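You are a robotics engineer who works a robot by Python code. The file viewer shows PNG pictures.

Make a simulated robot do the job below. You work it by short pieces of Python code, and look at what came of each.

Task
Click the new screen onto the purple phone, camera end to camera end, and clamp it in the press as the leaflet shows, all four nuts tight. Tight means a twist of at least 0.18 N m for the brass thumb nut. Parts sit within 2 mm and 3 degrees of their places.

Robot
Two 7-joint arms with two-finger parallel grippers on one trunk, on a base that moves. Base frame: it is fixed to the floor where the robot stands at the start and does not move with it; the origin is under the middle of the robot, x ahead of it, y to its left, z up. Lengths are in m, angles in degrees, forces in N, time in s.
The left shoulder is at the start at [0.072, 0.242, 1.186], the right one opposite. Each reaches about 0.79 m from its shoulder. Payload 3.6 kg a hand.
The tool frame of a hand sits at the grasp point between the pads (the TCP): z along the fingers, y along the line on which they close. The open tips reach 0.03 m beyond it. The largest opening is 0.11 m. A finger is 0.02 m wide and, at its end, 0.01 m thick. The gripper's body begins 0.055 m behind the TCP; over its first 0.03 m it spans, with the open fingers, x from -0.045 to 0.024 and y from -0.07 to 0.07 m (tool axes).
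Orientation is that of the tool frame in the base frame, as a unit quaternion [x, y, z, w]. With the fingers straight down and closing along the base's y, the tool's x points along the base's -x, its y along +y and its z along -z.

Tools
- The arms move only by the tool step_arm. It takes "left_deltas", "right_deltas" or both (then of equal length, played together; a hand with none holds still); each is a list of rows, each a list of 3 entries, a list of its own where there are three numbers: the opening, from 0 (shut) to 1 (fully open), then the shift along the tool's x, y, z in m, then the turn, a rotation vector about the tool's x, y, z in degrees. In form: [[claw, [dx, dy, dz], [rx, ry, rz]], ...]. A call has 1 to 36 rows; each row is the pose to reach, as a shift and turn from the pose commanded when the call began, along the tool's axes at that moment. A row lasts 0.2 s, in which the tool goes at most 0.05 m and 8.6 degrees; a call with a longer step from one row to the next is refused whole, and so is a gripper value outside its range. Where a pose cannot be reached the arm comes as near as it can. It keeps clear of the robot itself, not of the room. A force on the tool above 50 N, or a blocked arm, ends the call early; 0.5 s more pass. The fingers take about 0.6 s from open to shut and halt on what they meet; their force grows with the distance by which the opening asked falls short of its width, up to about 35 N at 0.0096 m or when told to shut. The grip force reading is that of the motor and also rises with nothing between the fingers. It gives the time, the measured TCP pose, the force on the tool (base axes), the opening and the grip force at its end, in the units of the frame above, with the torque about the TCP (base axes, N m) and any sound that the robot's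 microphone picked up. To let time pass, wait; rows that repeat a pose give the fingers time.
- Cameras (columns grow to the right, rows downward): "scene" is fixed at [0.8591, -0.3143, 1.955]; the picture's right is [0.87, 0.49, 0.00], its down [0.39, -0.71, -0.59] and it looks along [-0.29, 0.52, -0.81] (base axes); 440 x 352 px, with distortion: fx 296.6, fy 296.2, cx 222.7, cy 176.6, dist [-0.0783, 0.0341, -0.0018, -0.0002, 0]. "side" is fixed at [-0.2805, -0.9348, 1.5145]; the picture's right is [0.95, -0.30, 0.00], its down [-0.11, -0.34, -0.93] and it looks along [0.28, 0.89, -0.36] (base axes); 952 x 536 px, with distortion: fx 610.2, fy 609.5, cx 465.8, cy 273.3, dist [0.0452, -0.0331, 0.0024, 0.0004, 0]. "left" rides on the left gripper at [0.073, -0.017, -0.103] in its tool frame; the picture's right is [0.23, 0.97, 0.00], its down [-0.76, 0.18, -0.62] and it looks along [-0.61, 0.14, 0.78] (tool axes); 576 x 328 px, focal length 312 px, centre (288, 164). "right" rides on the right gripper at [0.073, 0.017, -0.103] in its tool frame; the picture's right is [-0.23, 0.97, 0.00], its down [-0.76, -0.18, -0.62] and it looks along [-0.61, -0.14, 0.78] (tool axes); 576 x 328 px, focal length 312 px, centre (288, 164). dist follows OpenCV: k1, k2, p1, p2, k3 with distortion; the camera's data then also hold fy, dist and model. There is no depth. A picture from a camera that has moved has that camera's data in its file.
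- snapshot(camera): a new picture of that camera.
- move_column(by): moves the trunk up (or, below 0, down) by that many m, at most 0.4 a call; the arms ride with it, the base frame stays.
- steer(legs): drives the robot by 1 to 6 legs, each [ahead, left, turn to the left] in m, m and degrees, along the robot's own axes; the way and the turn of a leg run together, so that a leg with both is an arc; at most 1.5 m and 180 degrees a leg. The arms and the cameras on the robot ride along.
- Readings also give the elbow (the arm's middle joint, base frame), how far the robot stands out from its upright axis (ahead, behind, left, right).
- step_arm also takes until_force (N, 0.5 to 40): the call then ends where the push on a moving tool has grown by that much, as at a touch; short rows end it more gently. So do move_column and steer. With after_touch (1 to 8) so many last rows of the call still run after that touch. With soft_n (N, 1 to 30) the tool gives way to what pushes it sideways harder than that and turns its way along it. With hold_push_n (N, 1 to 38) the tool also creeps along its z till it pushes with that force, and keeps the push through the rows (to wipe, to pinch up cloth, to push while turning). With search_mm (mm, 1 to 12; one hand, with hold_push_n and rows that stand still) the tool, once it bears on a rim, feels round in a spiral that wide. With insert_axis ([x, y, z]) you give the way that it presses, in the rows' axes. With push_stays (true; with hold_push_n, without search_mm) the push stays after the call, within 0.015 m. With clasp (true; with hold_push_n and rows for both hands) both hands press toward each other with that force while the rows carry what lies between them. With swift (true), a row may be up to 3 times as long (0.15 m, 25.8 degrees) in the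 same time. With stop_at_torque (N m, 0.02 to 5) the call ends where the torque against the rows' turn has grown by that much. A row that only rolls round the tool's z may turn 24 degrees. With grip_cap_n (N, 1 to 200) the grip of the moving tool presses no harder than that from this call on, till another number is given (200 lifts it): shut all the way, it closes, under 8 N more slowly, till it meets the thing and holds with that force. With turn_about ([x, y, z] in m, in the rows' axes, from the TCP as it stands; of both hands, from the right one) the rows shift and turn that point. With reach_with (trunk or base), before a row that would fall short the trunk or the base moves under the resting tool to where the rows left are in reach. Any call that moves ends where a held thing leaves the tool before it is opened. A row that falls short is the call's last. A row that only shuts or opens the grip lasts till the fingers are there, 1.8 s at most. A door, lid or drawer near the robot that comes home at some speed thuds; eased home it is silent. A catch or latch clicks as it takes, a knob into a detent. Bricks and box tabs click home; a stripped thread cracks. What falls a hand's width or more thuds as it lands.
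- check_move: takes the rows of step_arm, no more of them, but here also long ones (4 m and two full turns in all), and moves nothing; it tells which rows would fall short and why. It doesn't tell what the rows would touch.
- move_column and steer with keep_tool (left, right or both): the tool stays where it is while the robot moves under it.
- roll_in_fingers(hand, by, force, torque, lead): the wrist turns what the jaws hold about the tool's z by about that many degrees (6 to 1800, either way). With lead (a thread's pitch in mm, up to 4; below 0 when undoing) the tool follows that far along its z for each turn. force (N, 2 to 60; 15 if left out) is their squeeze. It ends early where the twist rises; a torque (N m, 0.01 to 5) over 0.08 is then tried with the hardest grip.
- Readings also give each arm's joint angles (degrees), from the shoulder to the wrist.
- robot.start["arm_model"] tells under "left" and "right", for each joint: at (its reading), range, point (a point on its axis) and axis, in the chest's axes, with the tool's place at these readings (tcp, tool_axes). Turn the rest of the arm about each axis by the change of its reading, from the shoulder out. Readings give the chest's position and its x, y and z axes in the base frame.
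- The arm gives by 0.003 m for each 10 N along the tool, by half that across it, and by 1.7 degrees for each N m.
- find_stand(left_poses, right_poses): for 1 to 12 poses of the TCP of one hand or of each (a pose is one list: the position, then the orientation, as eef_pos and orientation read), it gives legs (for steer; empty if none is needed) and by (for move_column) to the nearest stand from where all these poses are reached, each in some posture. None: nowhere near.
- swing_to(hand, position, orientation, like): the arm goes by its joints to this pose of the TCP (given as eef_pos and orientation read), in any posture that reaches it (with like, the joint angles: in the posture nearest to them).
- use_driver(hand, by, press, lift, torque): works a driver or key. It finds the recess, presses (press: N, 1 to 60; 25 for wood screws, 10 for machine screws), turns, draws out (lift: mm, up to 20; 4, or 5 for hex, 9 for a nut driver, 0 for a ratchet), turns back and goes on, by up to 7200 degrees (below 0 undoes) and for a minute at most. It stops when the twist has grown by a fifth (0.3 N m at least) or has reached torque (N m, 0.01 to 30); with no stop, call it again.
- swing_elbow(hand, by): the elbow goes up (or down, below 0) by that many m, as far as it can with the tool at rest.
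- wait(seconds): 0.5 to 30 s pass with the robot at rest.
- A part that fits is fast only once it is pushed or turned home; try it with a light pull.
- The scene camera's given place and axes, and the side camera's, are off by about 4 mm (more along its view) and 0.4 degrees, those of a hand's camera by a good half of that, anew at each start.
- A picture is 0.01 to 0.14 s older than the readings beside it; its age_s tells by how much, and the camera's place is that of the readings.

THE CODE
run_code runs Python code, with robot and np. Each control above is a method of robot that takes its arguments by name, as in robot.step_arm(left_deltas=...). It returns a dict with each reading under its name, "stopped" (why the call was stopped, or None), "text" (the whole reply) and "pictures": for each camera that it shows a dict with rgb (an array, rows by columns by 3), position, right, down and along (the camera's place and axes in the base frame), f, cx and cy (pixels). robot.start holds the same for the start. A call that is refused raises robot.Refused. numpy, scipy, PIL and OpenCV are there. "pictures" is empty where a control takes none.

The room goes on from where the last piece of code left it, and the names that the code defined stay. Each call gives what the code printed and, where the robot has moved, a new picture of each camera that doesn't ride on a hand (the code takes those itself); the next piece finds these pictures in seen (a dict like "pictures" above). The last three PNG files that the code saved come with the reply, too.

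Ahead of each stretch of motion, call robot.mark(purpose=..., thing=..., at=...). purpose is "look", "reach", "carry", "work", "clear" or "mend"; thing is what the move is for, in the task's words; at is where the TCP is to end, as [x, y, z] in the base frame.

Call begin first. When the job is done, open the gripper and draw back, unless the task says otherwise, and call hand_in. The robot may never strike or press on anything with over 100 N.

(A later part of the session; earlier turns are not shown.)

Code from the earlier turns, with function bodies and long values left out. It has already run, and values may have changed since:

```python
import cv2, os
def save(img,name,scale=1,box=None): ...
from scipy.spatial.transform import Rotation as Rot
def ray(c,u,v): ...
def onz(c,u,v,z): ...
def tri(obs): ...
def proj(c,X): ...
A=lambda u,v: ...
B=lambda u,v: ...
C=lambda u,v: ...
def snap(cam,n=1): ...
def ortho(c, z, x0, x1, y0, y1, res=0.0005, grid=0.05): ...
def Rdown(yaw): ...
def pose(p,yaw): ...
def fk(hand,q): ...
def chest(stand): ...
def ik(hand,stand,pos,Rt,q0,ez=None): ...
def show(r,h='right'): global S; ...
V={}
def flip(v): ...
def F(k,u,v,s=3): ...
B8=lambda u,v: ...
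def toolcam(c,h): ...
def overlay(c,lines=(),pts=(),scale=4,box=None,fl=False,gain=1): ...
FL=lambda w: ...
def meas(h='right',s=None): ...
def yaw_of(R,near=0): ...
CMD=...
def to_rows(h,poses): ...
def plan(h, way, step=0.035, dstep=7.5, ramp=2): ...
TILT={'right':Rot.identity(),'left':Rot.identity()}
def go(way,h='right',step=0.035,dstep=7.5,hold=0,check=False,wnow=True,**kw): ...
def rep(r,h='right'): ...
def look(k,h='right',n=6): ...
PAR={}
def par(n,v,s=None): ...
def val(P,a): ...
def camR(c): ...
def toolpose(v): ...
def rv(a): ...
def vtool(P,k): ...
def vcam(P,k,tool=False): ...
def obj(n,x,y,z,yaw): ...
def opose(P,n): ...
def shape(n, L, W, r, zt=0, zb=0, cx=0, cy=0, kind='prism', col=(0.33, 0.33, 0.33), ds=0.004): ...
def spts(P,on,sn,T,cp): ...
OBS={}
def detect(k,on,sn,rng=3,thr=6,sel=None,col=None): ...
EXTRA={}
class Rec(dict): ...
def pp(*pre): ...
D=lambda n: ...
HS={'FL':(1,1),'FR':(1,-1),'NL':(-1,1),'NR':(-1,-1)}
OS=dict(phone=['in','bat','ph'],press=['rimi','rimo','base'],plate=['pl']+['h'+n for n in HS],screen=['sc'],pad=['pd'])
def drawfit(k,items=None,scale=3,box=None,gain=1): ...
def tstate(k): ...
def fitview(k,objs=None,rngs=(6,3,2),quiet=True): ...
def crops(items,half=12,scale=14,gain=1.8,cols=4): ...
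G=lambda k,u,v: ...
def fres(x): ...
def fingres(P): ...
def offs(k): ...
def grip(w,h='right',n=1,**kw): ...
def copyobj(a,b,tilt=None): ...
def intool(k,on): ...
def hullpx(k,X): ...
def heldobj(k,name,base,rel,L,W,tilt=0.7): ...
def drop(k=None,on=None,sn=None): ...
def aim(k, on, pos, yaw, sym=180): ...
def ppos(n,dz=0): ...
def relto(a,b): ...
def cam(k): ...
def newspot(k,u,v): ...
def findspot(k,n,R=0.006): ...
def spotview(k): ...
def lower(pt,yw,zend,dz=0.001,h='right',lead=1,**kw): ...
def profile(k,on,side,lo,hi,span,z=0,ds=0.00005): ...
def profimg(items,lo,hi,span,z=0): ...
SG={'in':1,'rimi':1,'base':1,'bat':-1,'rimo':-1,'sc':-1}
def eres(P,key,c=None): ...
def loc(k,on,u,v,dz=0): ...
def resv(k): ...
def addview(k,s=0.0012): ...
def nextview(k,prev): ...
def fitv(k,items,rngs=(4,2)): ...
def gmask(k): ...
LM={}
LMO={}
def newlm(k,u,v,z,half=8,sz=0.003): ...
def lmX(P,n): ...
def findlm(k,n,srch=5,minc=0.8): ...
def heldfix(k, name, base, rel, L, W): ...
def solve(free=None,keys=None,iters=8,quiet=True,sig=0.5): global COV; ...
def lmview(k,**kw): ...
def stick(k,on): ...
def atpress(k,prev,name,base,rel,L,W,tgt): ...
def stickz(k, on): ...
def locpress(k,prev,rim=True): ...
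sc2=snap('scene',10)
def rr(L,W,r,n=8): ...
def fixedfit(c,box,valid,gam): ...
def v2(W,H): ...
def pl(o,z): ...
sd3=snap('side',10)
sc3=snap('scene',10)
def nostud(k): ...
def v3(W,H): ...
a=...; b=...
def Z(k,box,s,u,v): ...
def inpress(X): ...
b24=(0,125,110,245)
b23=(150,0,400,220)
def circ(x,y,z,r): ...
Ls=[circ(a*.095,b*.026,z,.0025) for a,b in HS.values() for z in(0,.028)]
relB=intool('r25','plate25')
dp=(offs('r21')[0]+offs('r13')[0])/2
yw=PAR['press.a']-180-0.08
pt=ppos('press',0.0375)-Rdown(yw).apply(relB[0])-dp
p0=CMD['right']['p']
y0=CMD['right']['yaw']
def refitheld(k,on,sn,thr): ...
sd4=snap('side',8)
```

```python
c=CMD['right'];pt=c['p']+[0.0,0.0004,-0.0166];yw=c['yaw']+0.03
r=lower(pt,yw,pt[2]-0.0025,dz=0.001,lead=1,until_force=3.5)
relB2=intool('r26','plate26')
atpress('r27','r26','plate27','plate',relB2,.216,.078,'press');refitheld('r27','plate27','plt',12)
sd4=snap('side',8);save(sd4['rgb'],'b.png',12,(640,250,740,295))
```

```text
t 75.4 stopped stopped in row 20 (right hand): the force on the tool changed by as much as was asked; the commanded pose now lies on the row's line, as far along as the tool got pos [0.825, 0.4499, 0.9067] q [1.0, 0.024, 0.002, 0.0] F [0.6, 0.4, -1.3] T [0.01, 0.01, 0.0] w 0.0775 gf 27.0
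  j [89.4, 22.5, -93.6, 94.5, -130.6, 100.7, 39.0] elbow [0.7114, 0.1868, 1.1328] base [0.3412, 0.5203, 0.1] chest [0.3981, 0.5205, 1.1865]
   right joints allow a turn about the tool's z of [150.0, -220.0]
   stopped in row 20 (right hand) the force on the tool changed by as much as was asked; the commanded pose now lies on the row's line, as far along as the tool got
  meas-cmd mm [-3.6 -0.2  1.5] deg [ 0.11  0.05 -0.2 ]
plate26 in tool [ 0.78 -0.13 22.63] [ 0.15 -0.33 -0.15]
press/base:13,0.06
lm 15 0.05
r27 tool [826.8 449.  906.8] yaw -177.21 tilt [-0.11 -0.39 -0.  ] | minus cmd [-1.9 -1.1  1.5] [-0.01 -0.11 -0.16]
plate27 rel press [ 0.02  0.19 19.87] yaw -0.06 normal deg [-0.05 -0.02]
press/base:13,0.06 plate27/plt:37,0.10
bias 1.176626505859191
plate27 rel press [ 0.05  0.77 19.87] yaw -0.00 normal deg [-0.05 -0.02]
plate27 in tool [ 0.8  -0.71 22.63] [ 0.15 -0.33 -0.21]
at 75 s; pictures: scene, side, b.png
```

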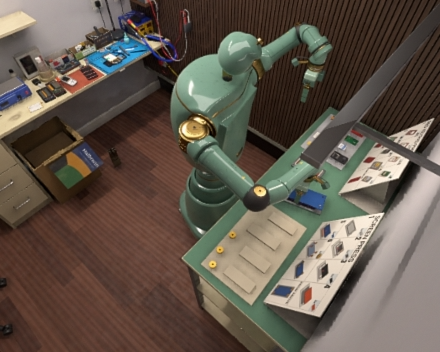

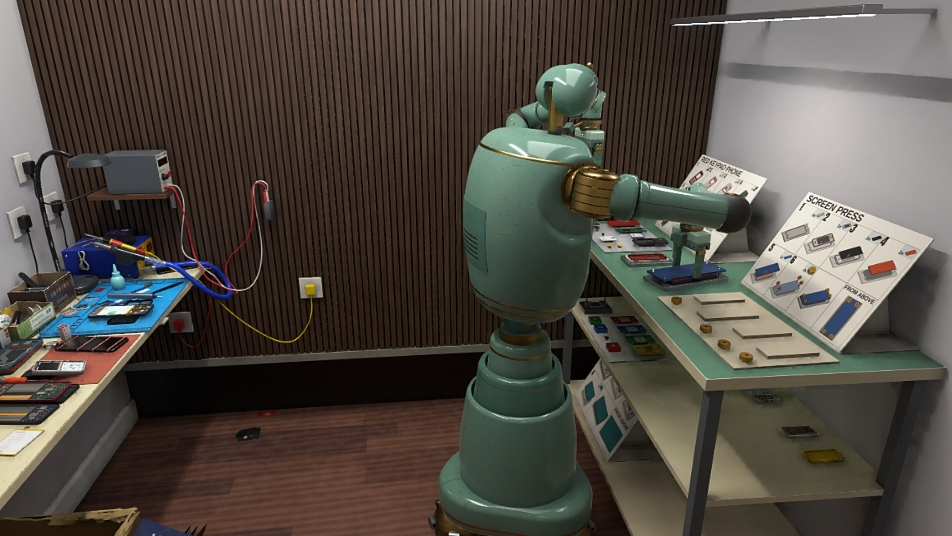

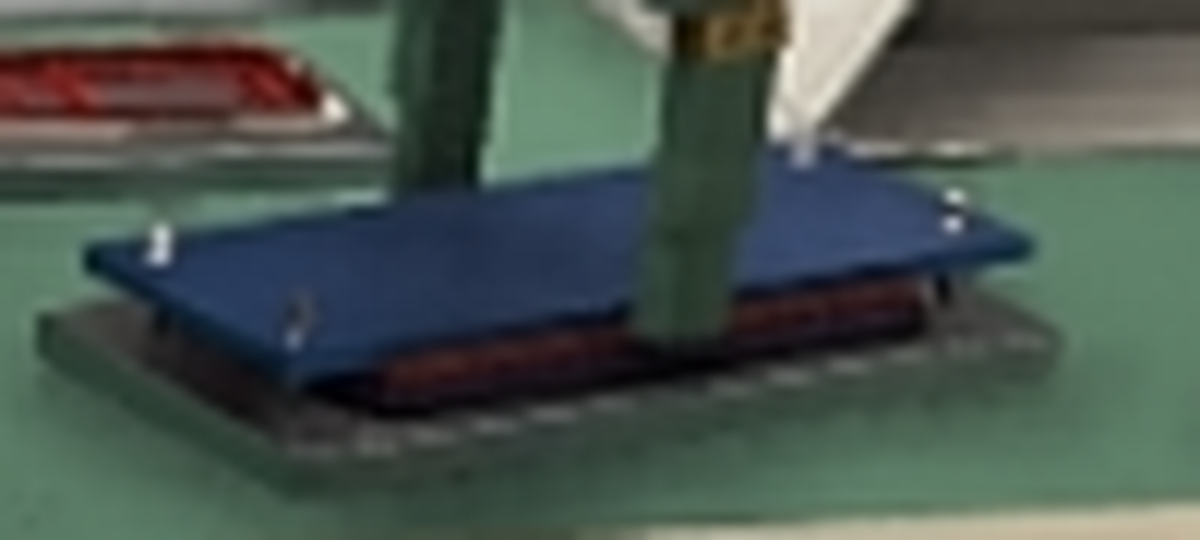

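```python
NP={'n1':dict(r0=(1345,758),r19=(675,437)),'n2':dict(r0=(1218,799),r19=(884,360),r24=(119,538)),'n3':dict(r0=(1036,809),r19=(1140,316),r24=(468,476)),'n4':dict(r0=(649,813),r2=(1197,946),r19=(1629,249),r24=(1106,384))}
for n,v in dict(nD=0.0245,nH=0.010,nh=0.0055).items(): par('d.'+n,v,0.002)
shape('nut',D('nD'),D('nD'),lambda P:P['d.nD']/2,zb=lambda P:-P['d.nH'],col=(.5,0,-1),ds=0.003);SG['nut']=1
shape('nh',D('nh'),D('nh'),lambda P:P['d.nh']/2,col=(-.6,-.4,0));SG['nh']=-1
for n,o in NP.items():
    X,e=tri([(cam(k),)+F(k,*uv)[1:] for k,uv in o.items()]);print(n,X,np.round(np.array(e)*1000,2));obj(n,*X,0);par(n+'.a',0,0.001);OS[n]=['nut','nh']
EXTRA['nutz']=lambda P:np.array([(P[n+'.z']-P['n4.z'])/0.00005 for n in('n1','n2','n3')])
for rng in(3,2):
    for n,o in NP.items():
        for k in o: detect(k,n,'nut',rng,thr=12);detect(k,n,'nh',rng,thr=25)
    solve()
pp('n1.','n2.','n3.','n4.','d.n');resv('r24');resv('r19')
print('camera corner',onz(sc2,265+950/14+3.1,170+170/14+1.9,0.957+0.12))
CMD['right']['p'][2]=0.9072
robot.mark(purpose='clear',thing='blue press plate',at=[0.827,0.449,0.935])
r=grip(0.09,grip_cap_n=200)
p0=CMD['right']['p'];y0=CMD['right']['yaw']
TILT['right']=Rot.from_rotvec([-0.05,-0.12,0],degrees=True)
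dp=np.array([-0.0016,-0.0012,0.0005])
robot.mark(purpose='reach',thing='first brass thumb nut',at=list(ppos('n4',0.022)))
pt=ppos('n4',0.052)-dp
r=go([(p0+[0,0,0.018],y0,0.09),((0.81,0.425,0.945),y0,0.09),(pt+[0.012,0.015,0.016],y0,0.04),(pt,y0,0.04)],step=0.03,wnow=False,hold=1)
nextview('r28','r24');print(lmview('r28'));fitv('r28',[('n4','nut',12),('n4','nh',25)],rngs=(6,3,2));intool('r28','n4')
save(drawfit('r28',gain=1.2),'a.png')
```

```text
n1 [0.6498 0.0004 0.8717] [0.16 0.16]
n2 [0.6456 0.0643 0.8721] [0.36 0.09 0.31]
n3 [0.6593 0.1432 0.8721] [0.19 0.1  0.11]
n4 [0.6956 0.307  0.8723] [0.21 0.15 0.28 0.1 ]
n1. x=649.97(0.44) y=0.57(0.42) z=871.77(0.83) a=-0.00(0.00)
n2. x=645.62(0.38) y=64.39(0.38) z=871.78(0.83) a=0.00(0.00)
n3. x=659.18(0.32) y=143.47(0.31) z=871.79(0.83) a=-0.00(0.00)
n4. x=695.58(0.21) y=307.16(0.21) z=871.79(0.83) a=-0.00(0.00)
d.n D=25.71(0.13) H=9.37(0.17) h=5.94(0.13)
plate/hNL:12,0.15 plate/hNR:12,0.14 press/base:25,0.08 plate/plt:99,0.12 n2/nut:3,0.91 n3/nut:18,0.37 n3/nh:6,0.13 n4/nut:28,0.15 n4/nh:12,0.09
pad/pdt:82,0.06 plate/plt:48,0.15 n1/nut:36,0.18 n1/nh:12,0.08 n2/nut:24,0.15 n2/nh:12,0.05 n3/nut:9,0.49 n3/nh:7,0.12 n4/nut:29,0.08 n4/nh:12,0.28
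camera corner [0.925 0.416 1.077]
t 76.0 stopped None pos [0.8272, 0.4492, 0.9067] q [1.0, 0.024, 0.002, 0.001] F [0.2, -0.5, 0.2] T [0.02, -0.04, 0.02] w 0.0895 gf 0.0
  j [89.3, 22.4, -93.6, 94.2, -130.5, 100.6, 38.8] elbow [0.7129, 0.1862, 1.1336] base [0.3412, 0.5203, 0.1] chest [0.3981, 0.5196, 1.1861]
   left_mean force [-0.17, 0.04, -0.08]
   right_mean force [-0.21, -0.27, -0.44]
   right joints allow a turn about the tool's z of [150.0, -220.0]
  meas-cmd mm [-1.4 -0.9 -0.5] deg [-0.01  0.05 -0.2 ]
t 78.4 stopped None pos [0.6942, 0.3084, 0.9217] q [1.0, 0.024, -0.001, 0.0] F [0.7, -0.3, -0.3] T [0.02, 0.01, 0.01] w 0.0402 gf 0.1
  j [89.2, 56.6, -95.5, 134.3, -134.5, 101.4, 44.4] elbow [0.6126, 0.0346, 1.1495] base [0.3412, 0.5203, 0.1] chest [0.398, 0.5195, 1.186]
   right joints allow a turn about the tool's z of [150.0, -230.0]
  meas-cmd mm [-3.   0.  -1.6] deg [ 0.05  0.23 -0.2 ]
{}
n4/nut:34,0.26 n4/nh:12,0.36
r28 tool [694.8 308.1 922.9] yaw -177.17 tilt [-0.06  0.05  0.  ] | minus cmd [-2.4 -0.2 -0.4] [-0.01  0.17 -0.12]
n4 in tool [ 0.73  0.99 51.11] [0.06 0.05 2.83]
at 78 s; pictures: scene, side, a.png
```

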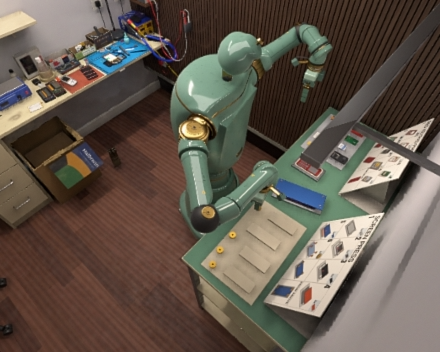

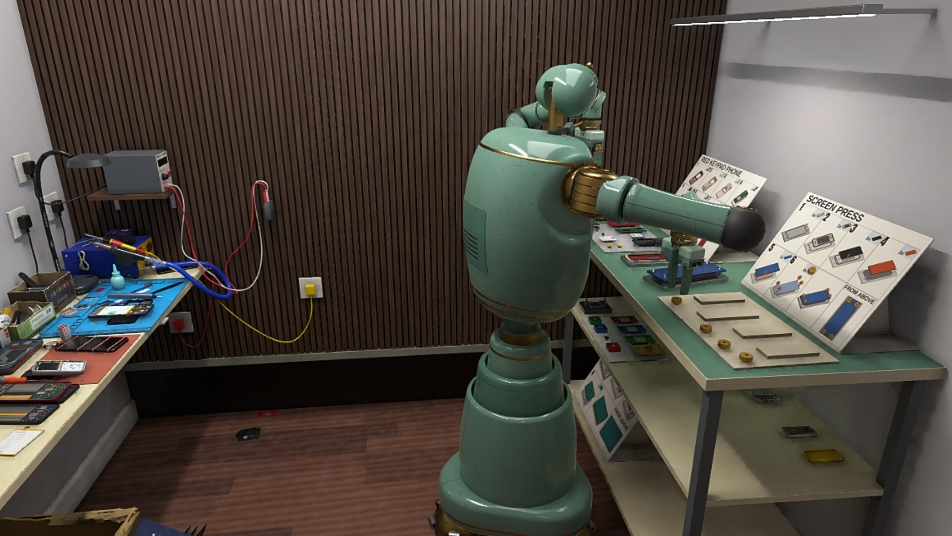

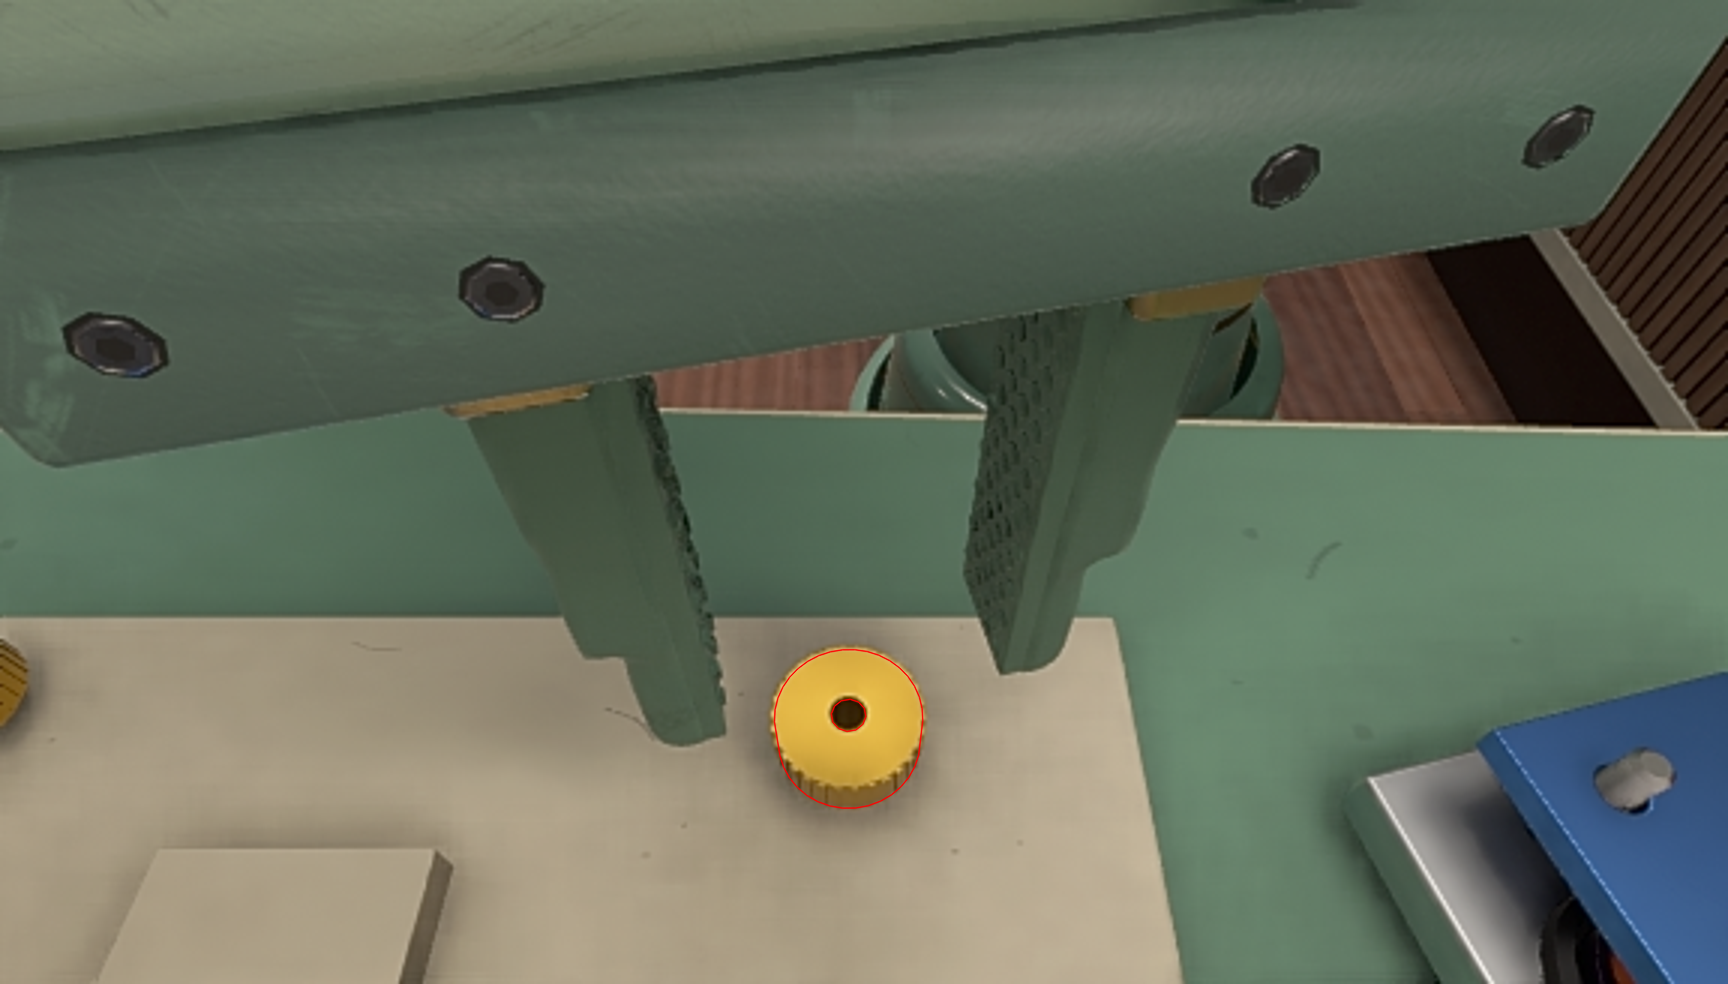

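```python
zm=PAR['lm29.z'];cs=[onz(cam('r0'),*F('r0',*a)[1:],zm) for a in((523,898),(1418,856),(595,467))];print(cs)
ex=cs[2]-cs[0];ey=cs[0]-cs[1];ctr=(cs[1]+cs[2])/2
obj('mat',*ctr,np.degrees(np.arctan2(-ey[0],ey[1])));par('d.mL',np.linalg.norm(ex));par('d.mW',np.linalg.norm(ey))
shape('mat',D('mL'),D('mW'),0,col=(1,-.3,0),ds=0.008);SG['mat']=1
EXTRA['matz2']=lambda P:np.array([(P['mat.z']-P['lm29.z'])/0.0002])
def pressocc(k):
    p,R=opose(PAR,'press');X=np.array([(a*.109,b*.0405,z) for a in np.linspace(-1,1,9) for b in(1,-1) for z in(0.0135,.0215)])@R.T+p;c=cam(k)
    X=X[(X-c['position'])@c['along']>0.03];return [hullpx(k,X)]
nearsel=lambda T:(T[:,0]<-0.5)
V['r28']['occ']=pressocc('r28')
for rng in(5,3,2):
    for k in('r0','r19','r24','r28'): detect(k,'mat','mat',rng,thr=25,sel=nearsel if k!='r0' else (lambda T:(T[:,3]>0)|((T[:,3]<0)&(T[:,0]<-.5))))
    detect('r28','press','base',rng,thr=10);detect('r28','n4','nut',rng,thr=12);detect('r28','n4','nh',rng,thr=25);solve()
for k in('r0','r19','r24','r28'): resv(k)
tstate('r28');intool('r28','n4');pp('mat.','n4.','d.n','r28.')
save(drawfit('r28',gain=1.2),'a.png')
```

```text
[array([0.6773, 0.3642, 0.857 ]), array([ 0.6069, -0.0158,  0.857 ]), array([0.9123, 0.322 , 0.857 ])]
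phone/in:124,0.12 phone/bat:84,0.10 phone/ph:130,0.20 press/rimi:24,0.14 press/rimo:27,0.22 press/base:73,0.23 plate/pl:162,0.09 plate/hFL:12,0.53 plate/hFR:12,0.42 plate/hNL:12,0.05 plate/hNR:12,0.14 screen/sc:129,0.13 pad/pd:88,0.28 screen/st:42,0.19 screen/cm:12,0.09 n1/nut:36,0.07 n1/nh:12,0.10 n2/nut:36,0.06 n2/nh:12,0.13 n3/nut:36,0.06 n3/nh:12,0.15 n4/nut:36,0.77 n4/nh:12,0.14 mat/mat:36,0.14
pad/pdt:82,0.06 plate/plt:48,0.15 n1/nut:36,0.17 n1/nh:12,0.09 n2/nut:24,0.15 n2/nh:12,0.06 n3/nut:9,0.52 n3/nh:7,0.15 n4/nut:29,0.09 n4/nh:12,0.28 mat/mat:10,0.08
plate/hNL:12,0.15 plate/hNR:12,0.14 press/base:25,0.07 plate/plt:99,0.13 n2/nut:3,0.88 n3/nut:18,0.35 n3/nh:6,0.16 n4/nut:28,0.15 n4/nh:12,0.12 mat/mat:22,0.16
n4/nut:36,0.39 n4/nh:12,0.25 mat/mat:33,0.08 press/base:15,0.06
r28 tool [695.  308.1 922.9] yaw -177.20 tilt [-0.06  0.03  0.  ] | minus cmd [-2.2 -0.2 -0.4] [-0.01  0.15 -0.15]
n4 in tool [ 0.61  0.96 51.13] [0.05 0.03 2.8 ]
mat. x=759.57(13.20) y=152.41(2.46) z=856.88(0.85) a=-10.49(0.08)
n4. x=695.64(0.20) y=307.14(0.20) z=871.81(0.83) a=-0.00(0.00)
d.n D=25.69(0.11) H=9.42(0.16) h=6.02(0.11)
r28. x=1.15(0.26) rx=0.01(0.06) y=0.90(0.23) ry=-0.02(0.07) z=0.62(0.31) rz=-0.03(0.05)
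at 78 s; pictures: a.png
```

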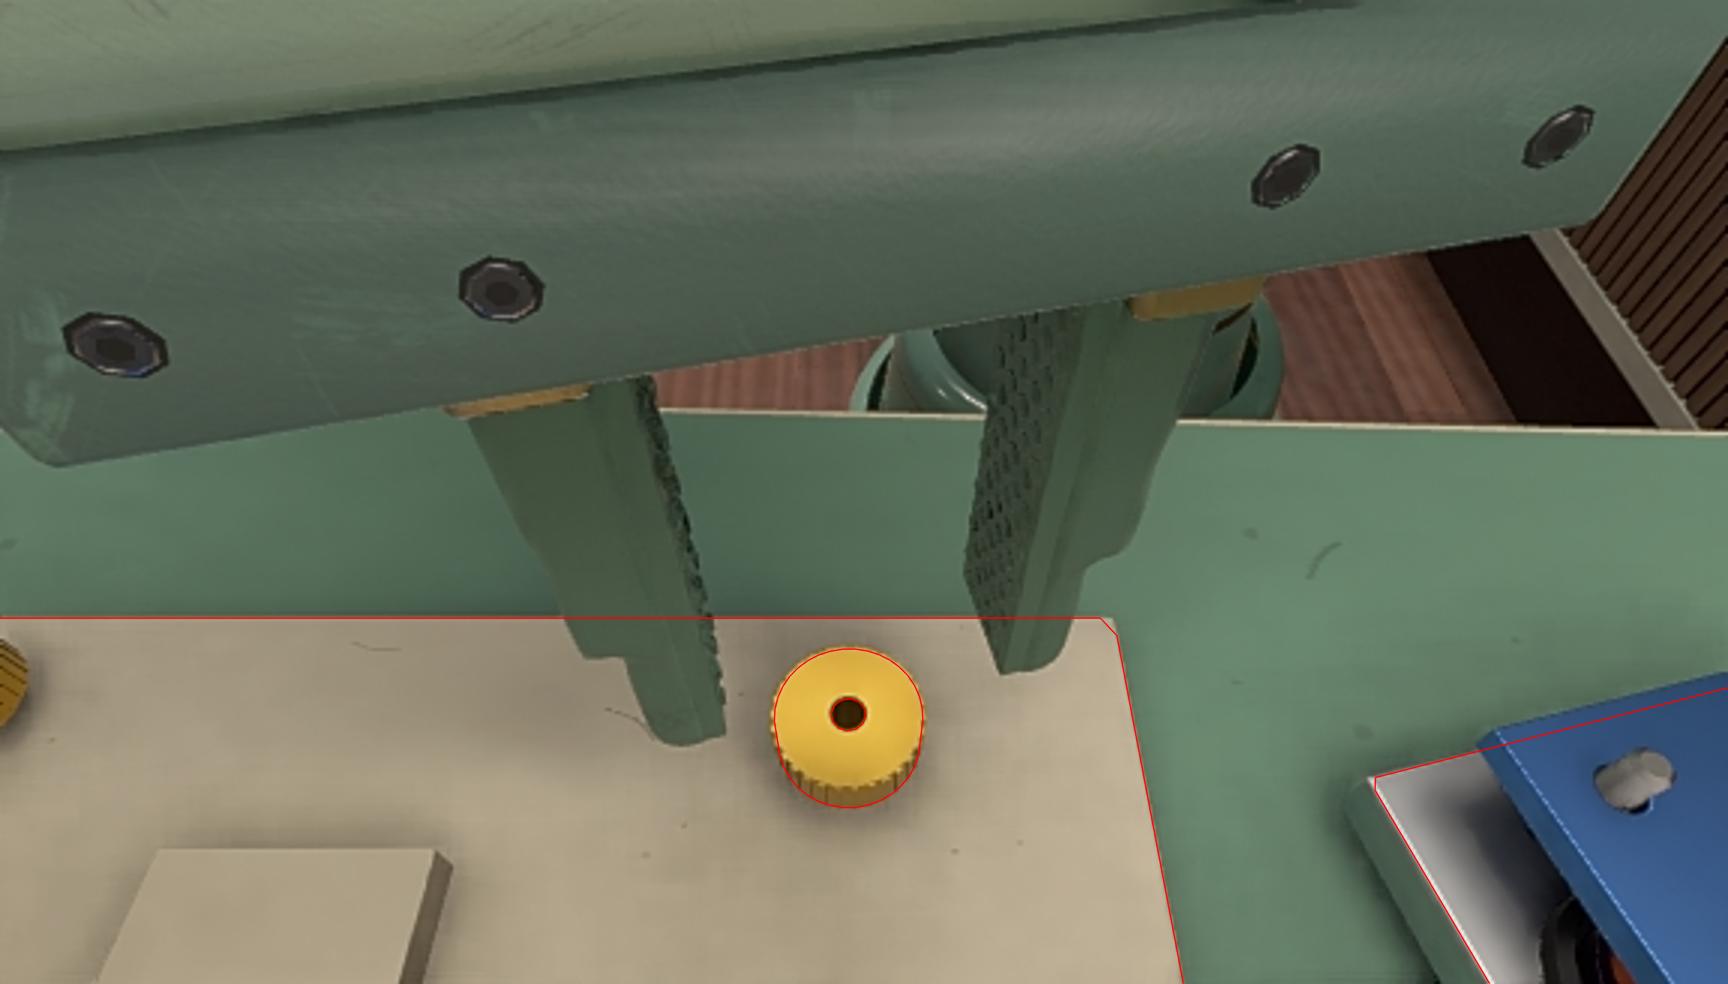

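```python
def picknut(n,kh,kg):
    dp,dy=offs(kh);tgt=ppos(n,PAR['g.z']-0.007)
    r=go([(tgt-dp,CMD['right']['yaw'],0.04)],step=0.014)
    r=grip(0,grip_cap_n=15)
    nextview(kg,kh);g=n+'g';copyobj(n,g);par(g+'.a',0,0.001)
    EXTRA['tie'+kg]=lambda P:np.array([(P[g+'.z']-P[n+'.z'])/0.0001])
    V[kg]['occ']=pressocc(kg) if n=='n4' else []
    for rng in(5,3,2):
        detect(kg,'mat','mat',rng,thr=25,sel=nearsel);detect(kg,g,'nut',rng,thr=12);detect(kg,g,'nh',rng,thr=25)
        for o in LEFT:
            if o!=n: detect(kg,o,'nut',rng,thr=12);detect(kg,o,'nh',rng,thr=25)
        solve()
    LEFT.remove(n)
    resv(kg);tstate(kg);relto(g,n);return intool(kg,g)
LEFT=['n1','n2','n3','n4']
relN=picknut('n4','r28','r29')
save(drawfit('r29',gain=1.2),'a.png')
```

```text
t 79.7 stopped None pos [0.6943, 0.3056, 0.894] q [1.0, 0.024, -0.001, 0.001] F [-0.6, 0.6, 0.8] T [-0.01, 0.04, 0.02] w 0.0402 gf 0.0
  j [85.4, 56.1, -97.4, 132.4, -137.8, 98.2, 45.3] elbow [0.6084, 0.036, 1.1331] base [0.3412, 0.5203, 0.1] chest [0.398, 0.5195, 1.186]
   right joints allow a turn about the tool's z of [150.0, -240.0]
  meas-cmd mm [-3.5 -1.8 -0.8] deg [-0.07  0.23 -0.2 ]
t 80.9 stopped None pos [0.6955, 0.3059, 0.8943] q [1.0, 0.024, -0.001, 0.001] F [-0.7, -0.9, -0.1] T [-0.02, 0.04, -0.02] w 0.0248 gf 12.3
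  j [85.5, 56.0, -97.3, 132.3, -137.6, 98.3, 45.2] elbow [0.6084, 0.036, 1.1331] base [0.3412, 0.5203, 0.1] chest [0.3981, 0.5195, 1.186]
   left_mean force [0.2, 0.04, 0.06]
   right_mean force [-0.22, 0.2, 0.13]
   right joints allow a turn about the tool's z of [150.0, -240.0]
  meas-cmd mm [-2.3 -1.5 -0.5] deg [-0.07  0.23 -0.2 ]
mat/mat:28,0.06 n4g/nut:17,0.18 n4g/nh:12,0.34
r29 tool [696.1 306.6 895.3] yaw -177.24 tilt [-0.1   0.11  0.  ] | minus cmd [-1.7 -0.8  0.5] [-0.05  0.23 -0.19]
n4g rel n4 [-0.24 -0.38  0.01] yaw -0.00 normal deg [0. 0.]
n4g in tool [-0.64 -0.2  23.45] [0.1  0.11 2.76]
at 81 s; pictures: scene, side, a.png
```

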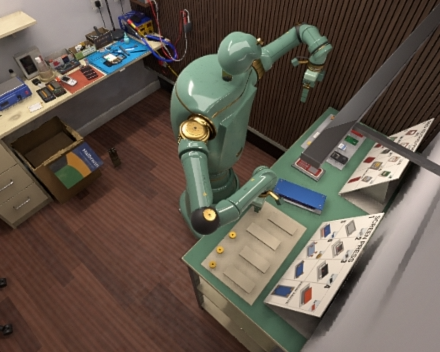

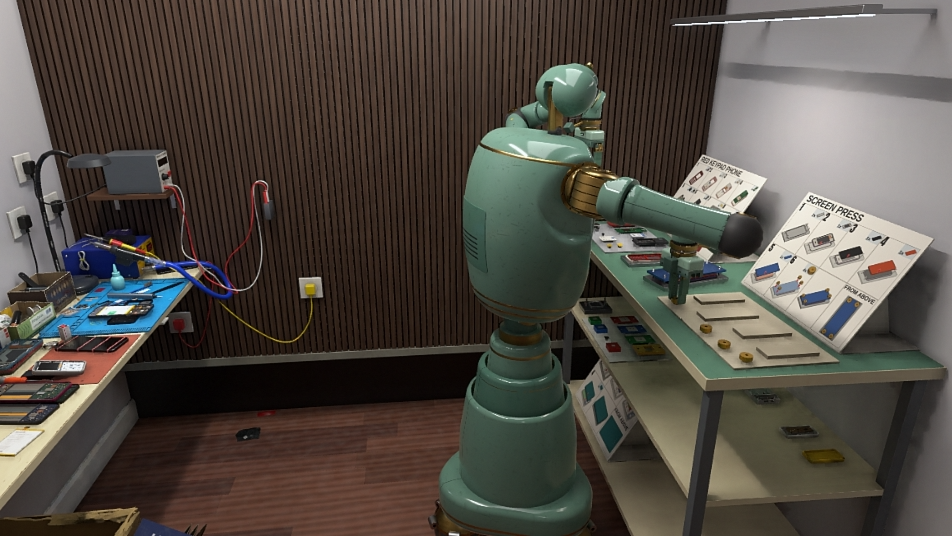

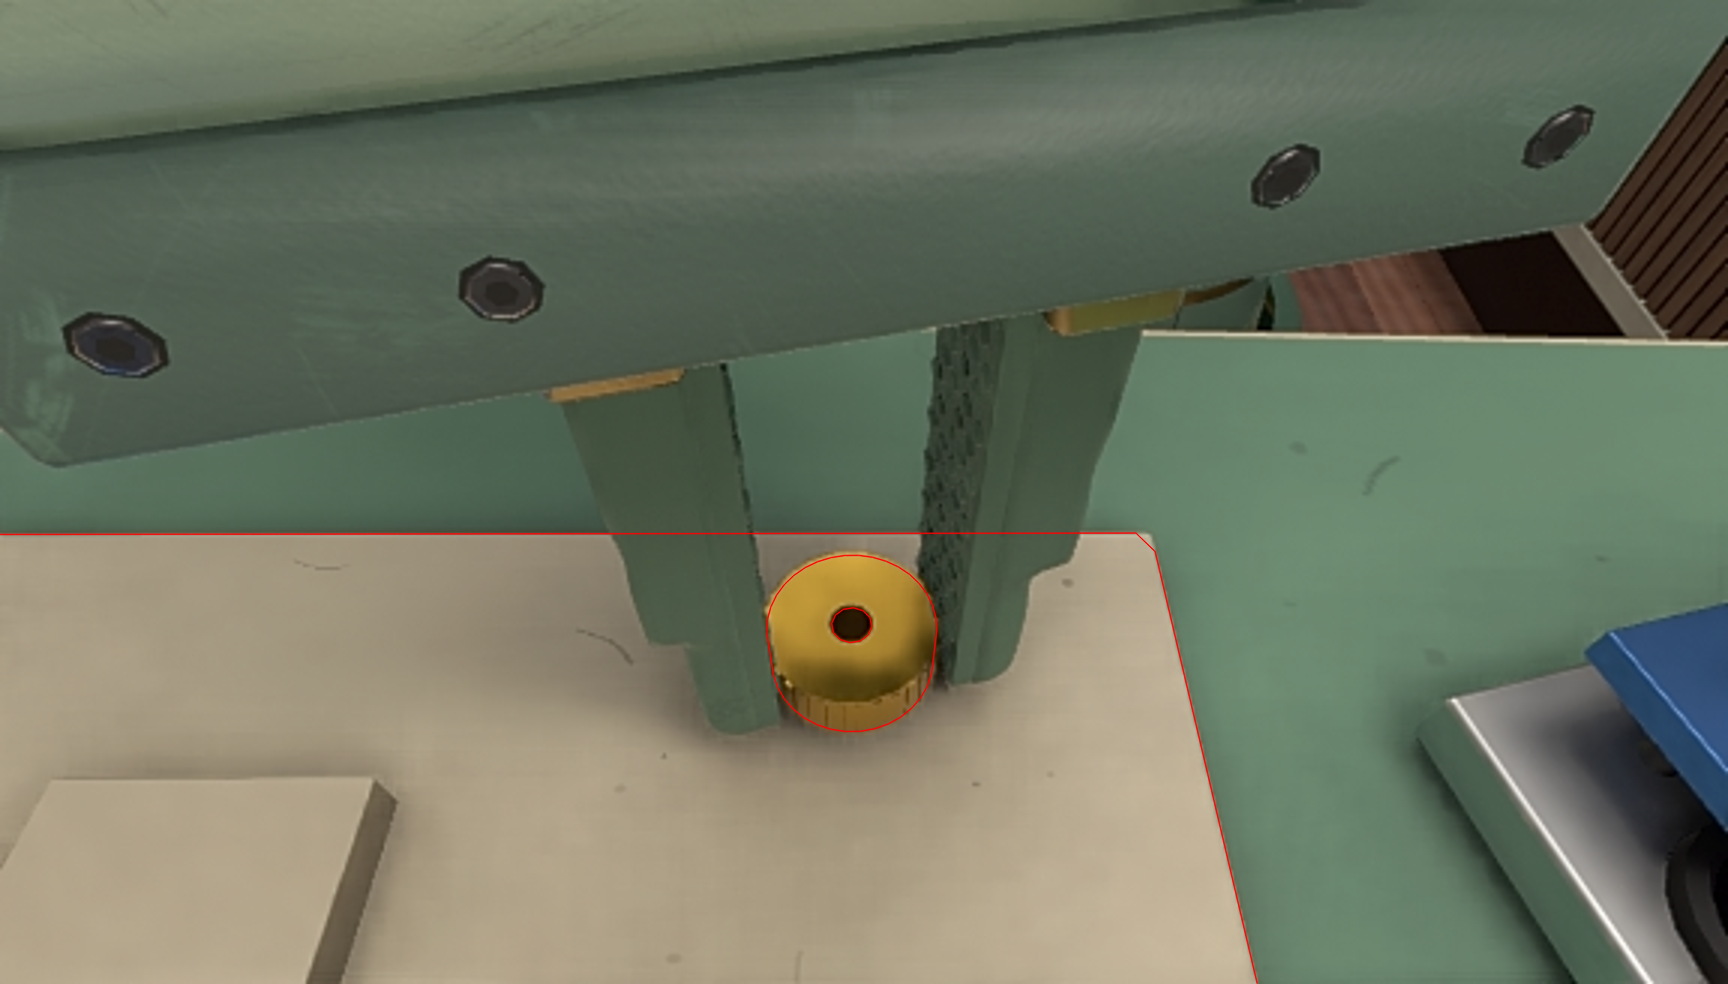

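```python
def stud(n,z=0.0284):
    p,R=opose(PAR,'press');a,b=HS[n];return p+R@[a*.095,b*.02595,z]
def hovernut(k,prev,sn,rel):
    nextview(k,prev);name='nut'+k;heldfix(k,name,'n4',rel,.026,.026)
    po,Ro=opose(PAR,name);no=[hullpx(k,np.array([(.0145*np.cos(t),.0145*np.sin(t),z) for t in np.linspace(0,6.28,20) for z in(0,-0.0105)])@Ro.T+po)]
    locpl(k,no);heldfix(k,name,'n4',rel,.026,.026)
    d=ppos(name)-stud(sn);print('nut top - stud top (world mm)',(d*1000).round(2));return d
ON={}
def nutocc(k):
    return [hullpx(k,np.array([(.0145*np.cos(t),.0145*np.sin(t),z) for t in np.linspace(0,6.28,20) for z in(0.003,-0.009)])+stud(s)) for s in ON if (stud(s)-cam(k)['position'])@cam(k)['along']>0.05]
def locpl(k,no=[]):
    for rng in(5,3,2):
        V[k]['occ']=no+nostud(k)+nutocc(k);detect(k,'plateN','pl',rng,thr=12)
        V[k]['occ']=no+pressocc(k)+nutocc(k);detect(k,'press','base',rng,thr=10);o=lmview(k,srch=rng)
        p,R=opose(PAR,'press');X=np.array([(a*.112,b*.051,z) for a in np.linspace(-1,1,9) for b in(1,-1) for z in(0,-.014)])@R.T+p;c=cam(k)
        V[k]['occ']+=[hullpx(k,X[(X-c['position'])@c['along']>0.03])];detect(k,'mat','mat',rng,thr=25,sel=lambda T:T[:,2]<0);solve(iters=4)
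    resv(k);print(o);tstate(k)
obj('plateN',*ppos('press',0.0202),PAR['press.a']-0.05)
for a in [(1298,447,.8508,5),(1380,474,.8508,9),(1436,656,.8508,6),(1601,558,.8508,4),(604,645,.857,12),(320,565,.857,11)]: newlm('r29',*a,sz=0.01)
print(lmview('r29'),lmview('r28'))
p0=CMD['right']['p'];y0=CMD['right']['yaw'];dp=np.array([-0.0018,-0.001,0.0002])
TILT['right']=Rot.from_rotvec([-0.02,-0.17,0],degrees=True)
pt=stud('NR')+[0,0,0.014]-Rdown(y0).apply(relN[0])-dp
robot.mark(purpose='carry',thing='first brass thumb nut',at=list(stud('NR')+[0,0,0.0325]))
r=go([(p0+[0,0,0.018],y0,0),((p0+pt)/2+[0,0,0.028],y0,0),(pt+[0,0,0.008],y0,0),(pt,y0,0)],step=0.022,hold=1)
d=hovernut('r30','r29','NR',relN);relto('plateN','press')
save(drawfit('r30',[('plateN','pl'),('press','base'),('nutr30','nut'),('nutr30','nh'),('plateN','hNL')],gain=1.2),'a.png')
```

```text
{'lm32': 1.0, 'lm33': 1.0, 'lm34': 1.0, 'lm35': 1.0, 'lm36': 1.0, 'lm37': 1.0} {'lm32': 0.99, 'lm33': 1.0, 'lm34': 0.98, 'lm35': 0.96, 'lm37': 1.0}
t 83.2 stopped None pos [0.733, 0.4191, 0.9289] q [1.0, 0.025, 0.002, 0.0] F [0.8, 0.2, -0.3] T [-0.04, -0.02, 0.01] w 0.0247 gf 12.2
  j [89.4, 33.0, -92.5, 120.1, -134.1, 105.8, 51.3] elbow [0.69, 0.1338, 1.1356] base [0.3412, 0.5203, 0.1] chest [0.3982, 0.5196, 1.1861]
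   right joints allow a turn about the tool's z of [140.0, -240.0]
  meas-cmd mm [-3.6  0.3 -0.9] deg [ 0.03 -0.06 -0.09]
plateN/pl:29,0.05 press/base:9,0.07 mat/mat:20,0.06
{'lm2': 0.99, 'lm33': 0.98}
r30 tool [733.7 418.1 929.8] yaw -177.16 tilt [-0.02 -0.31 -0.  ] | minus cmd [-2.9 -0.7 -0. ] [ 0.   -0.14 -0.11]
nut top - stud top (world mm) [-0.99  0.27 13.78]
plateN rel press [-0.19  0.47 19.59] yaw -0.00 normal deg [0. 0.]
at 83 s; pictures: scene, side, a.png
```

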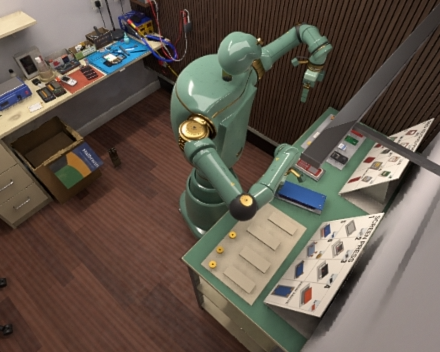

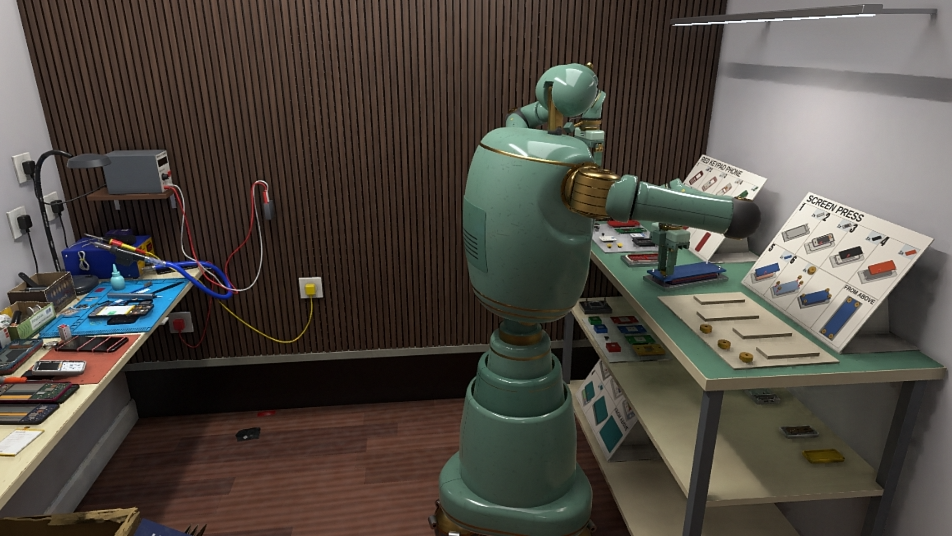

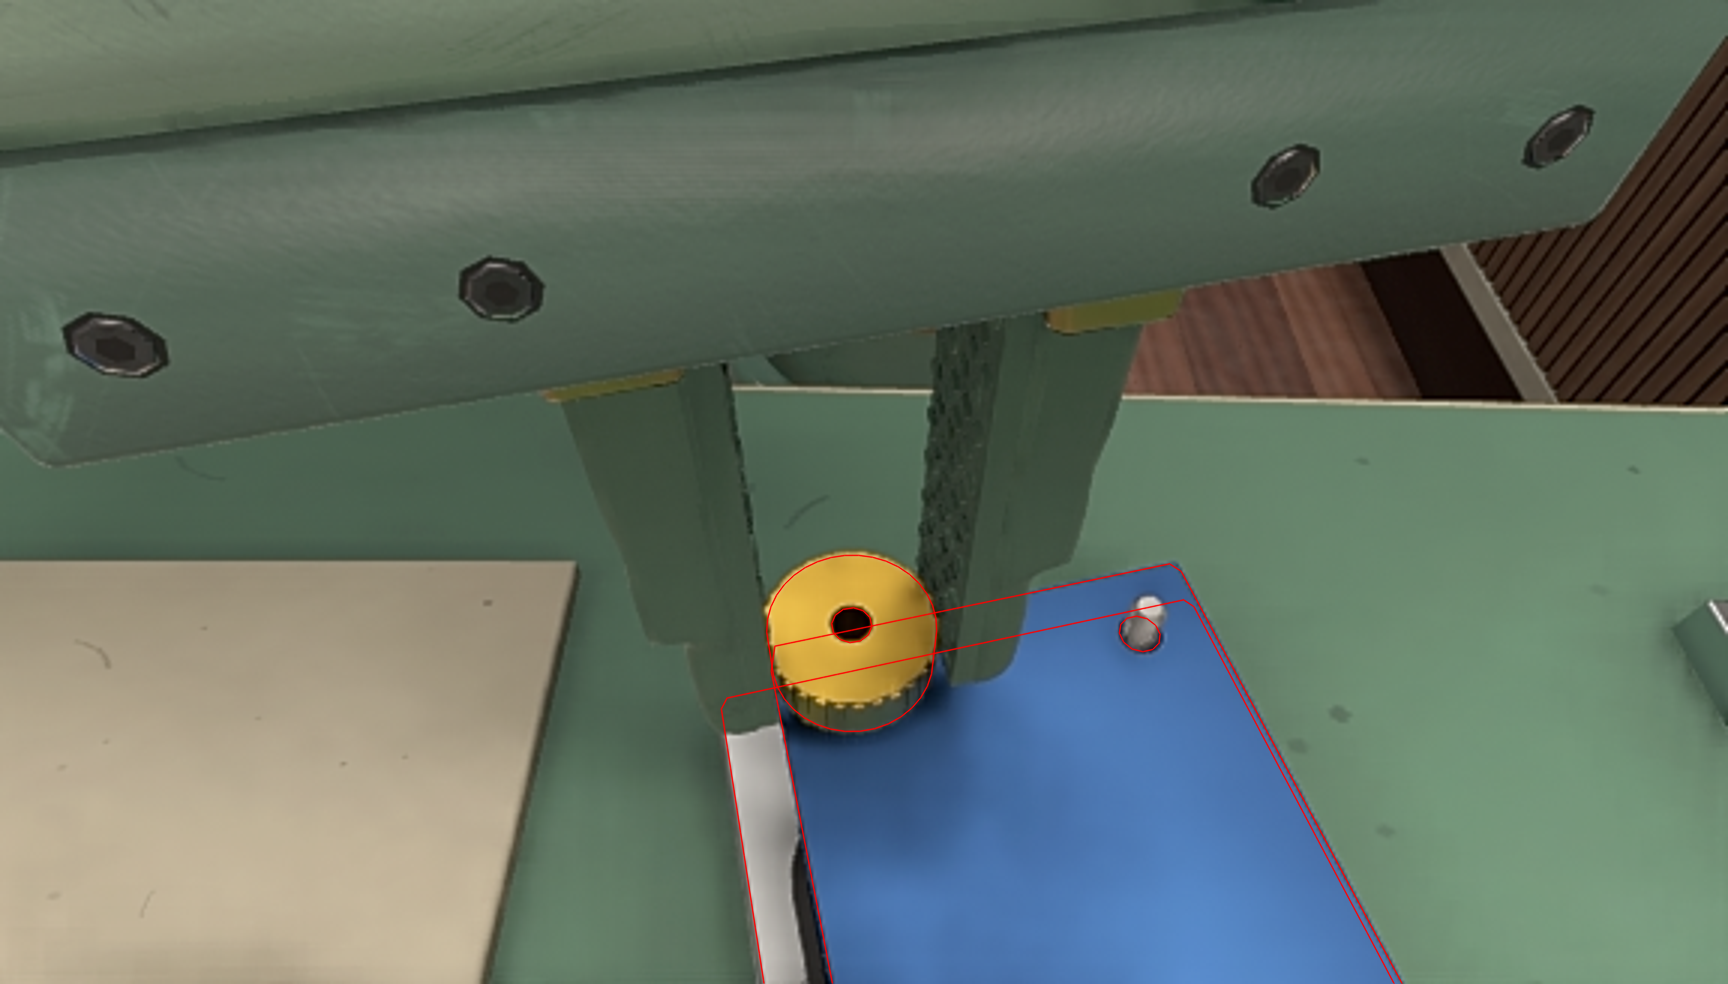

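```python
print('stud NL seen at',inpress(onz(cam('r30'),*F('r30',1149,606)[1:],stud('NL')[2])))
c=CMD['right'];pt=c['p']-[d[0]*0.8,d[1]*0.8,d[2]-0.010]
r=lower(pt,c['yaw'],pt[2]-0.005,dz=0.0007,lead=1,until_force=3)
d=hovernut('r31','r30','NR',relN)
def nutcheck(k):
    occ=V[k].pop('occ',[]);n='nut'+k;detect(k,n,'nh',4,thr=25);e=eres(PAR,(k,n,'nh'));o=OBS[(k,n,'nh')];drop(k,n);V[k]['occ']=occ
    print('hole shift px',(-np.linalg.lstsq(np.c_[o[:,6:8],np.ones(len(o))],e,rcond=None)[0]).round(2))
nutcheck('r30');nutcheck('r31')
save(overlay(cam('r31'),scale=8,box=(170,50,350,170),fl=True,gain=1.3),'a.png')
```

```text
stud NL seen at [-95.7   26.11  28.4 ]
t 85.0 stopped stopped in row 7 (right hand): the force on the tool changed by as much as was asked; the commanded pose now lies on the row's line, as far along as the tool got pos [0.7355, 0.4183, 0.9256] q [1.0, 0.023, 0.001, -0.001] F [-1.1, 0.5, -0.8] T [0.01, 0.02, -0.03] w 0.0241 gf 12.3
  j [89.1, 33.1, -92.7, 119.6, -134.1, 105.4, 51.0] elbow [0.6922, 0.1302, 1.1371] base [0.3412, 0.5203, 0.1] chest [0.398, 0.5196, 1.186]
   right joints allow a turn about the tool's z of [140.0, -240.0]
   stopped in row 7 (right hand) the force on the tool changed by as much as was asked; the commanded pose now lies on the row's line, as far along as the tool got
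  meas-cmd mm [-1.9 -0.3  4.6] deg [ 0.14  0.06 -0.31]
plateN/pl:28,0.03 press/base:10,0.10 mat/mat:20,0.05
{'lm2': 0.99, 'lm33': 0.98}
r31 tool [735.1 417.7 926.3] yaw -177.29 tilt [ 0.03 -0.15  0.  ] | minus cmd [-2.3 -0.8  5.3] [ 0.05  0.02 -0.24]
nut top - stud top (world mm) [ 0.39 -0.04 10.32]
hole shift px [0.34 0.41 0.28]
hole shift px [0.53 1.44 0.21]
at 85 s; pictures: scene, side, a.png
```

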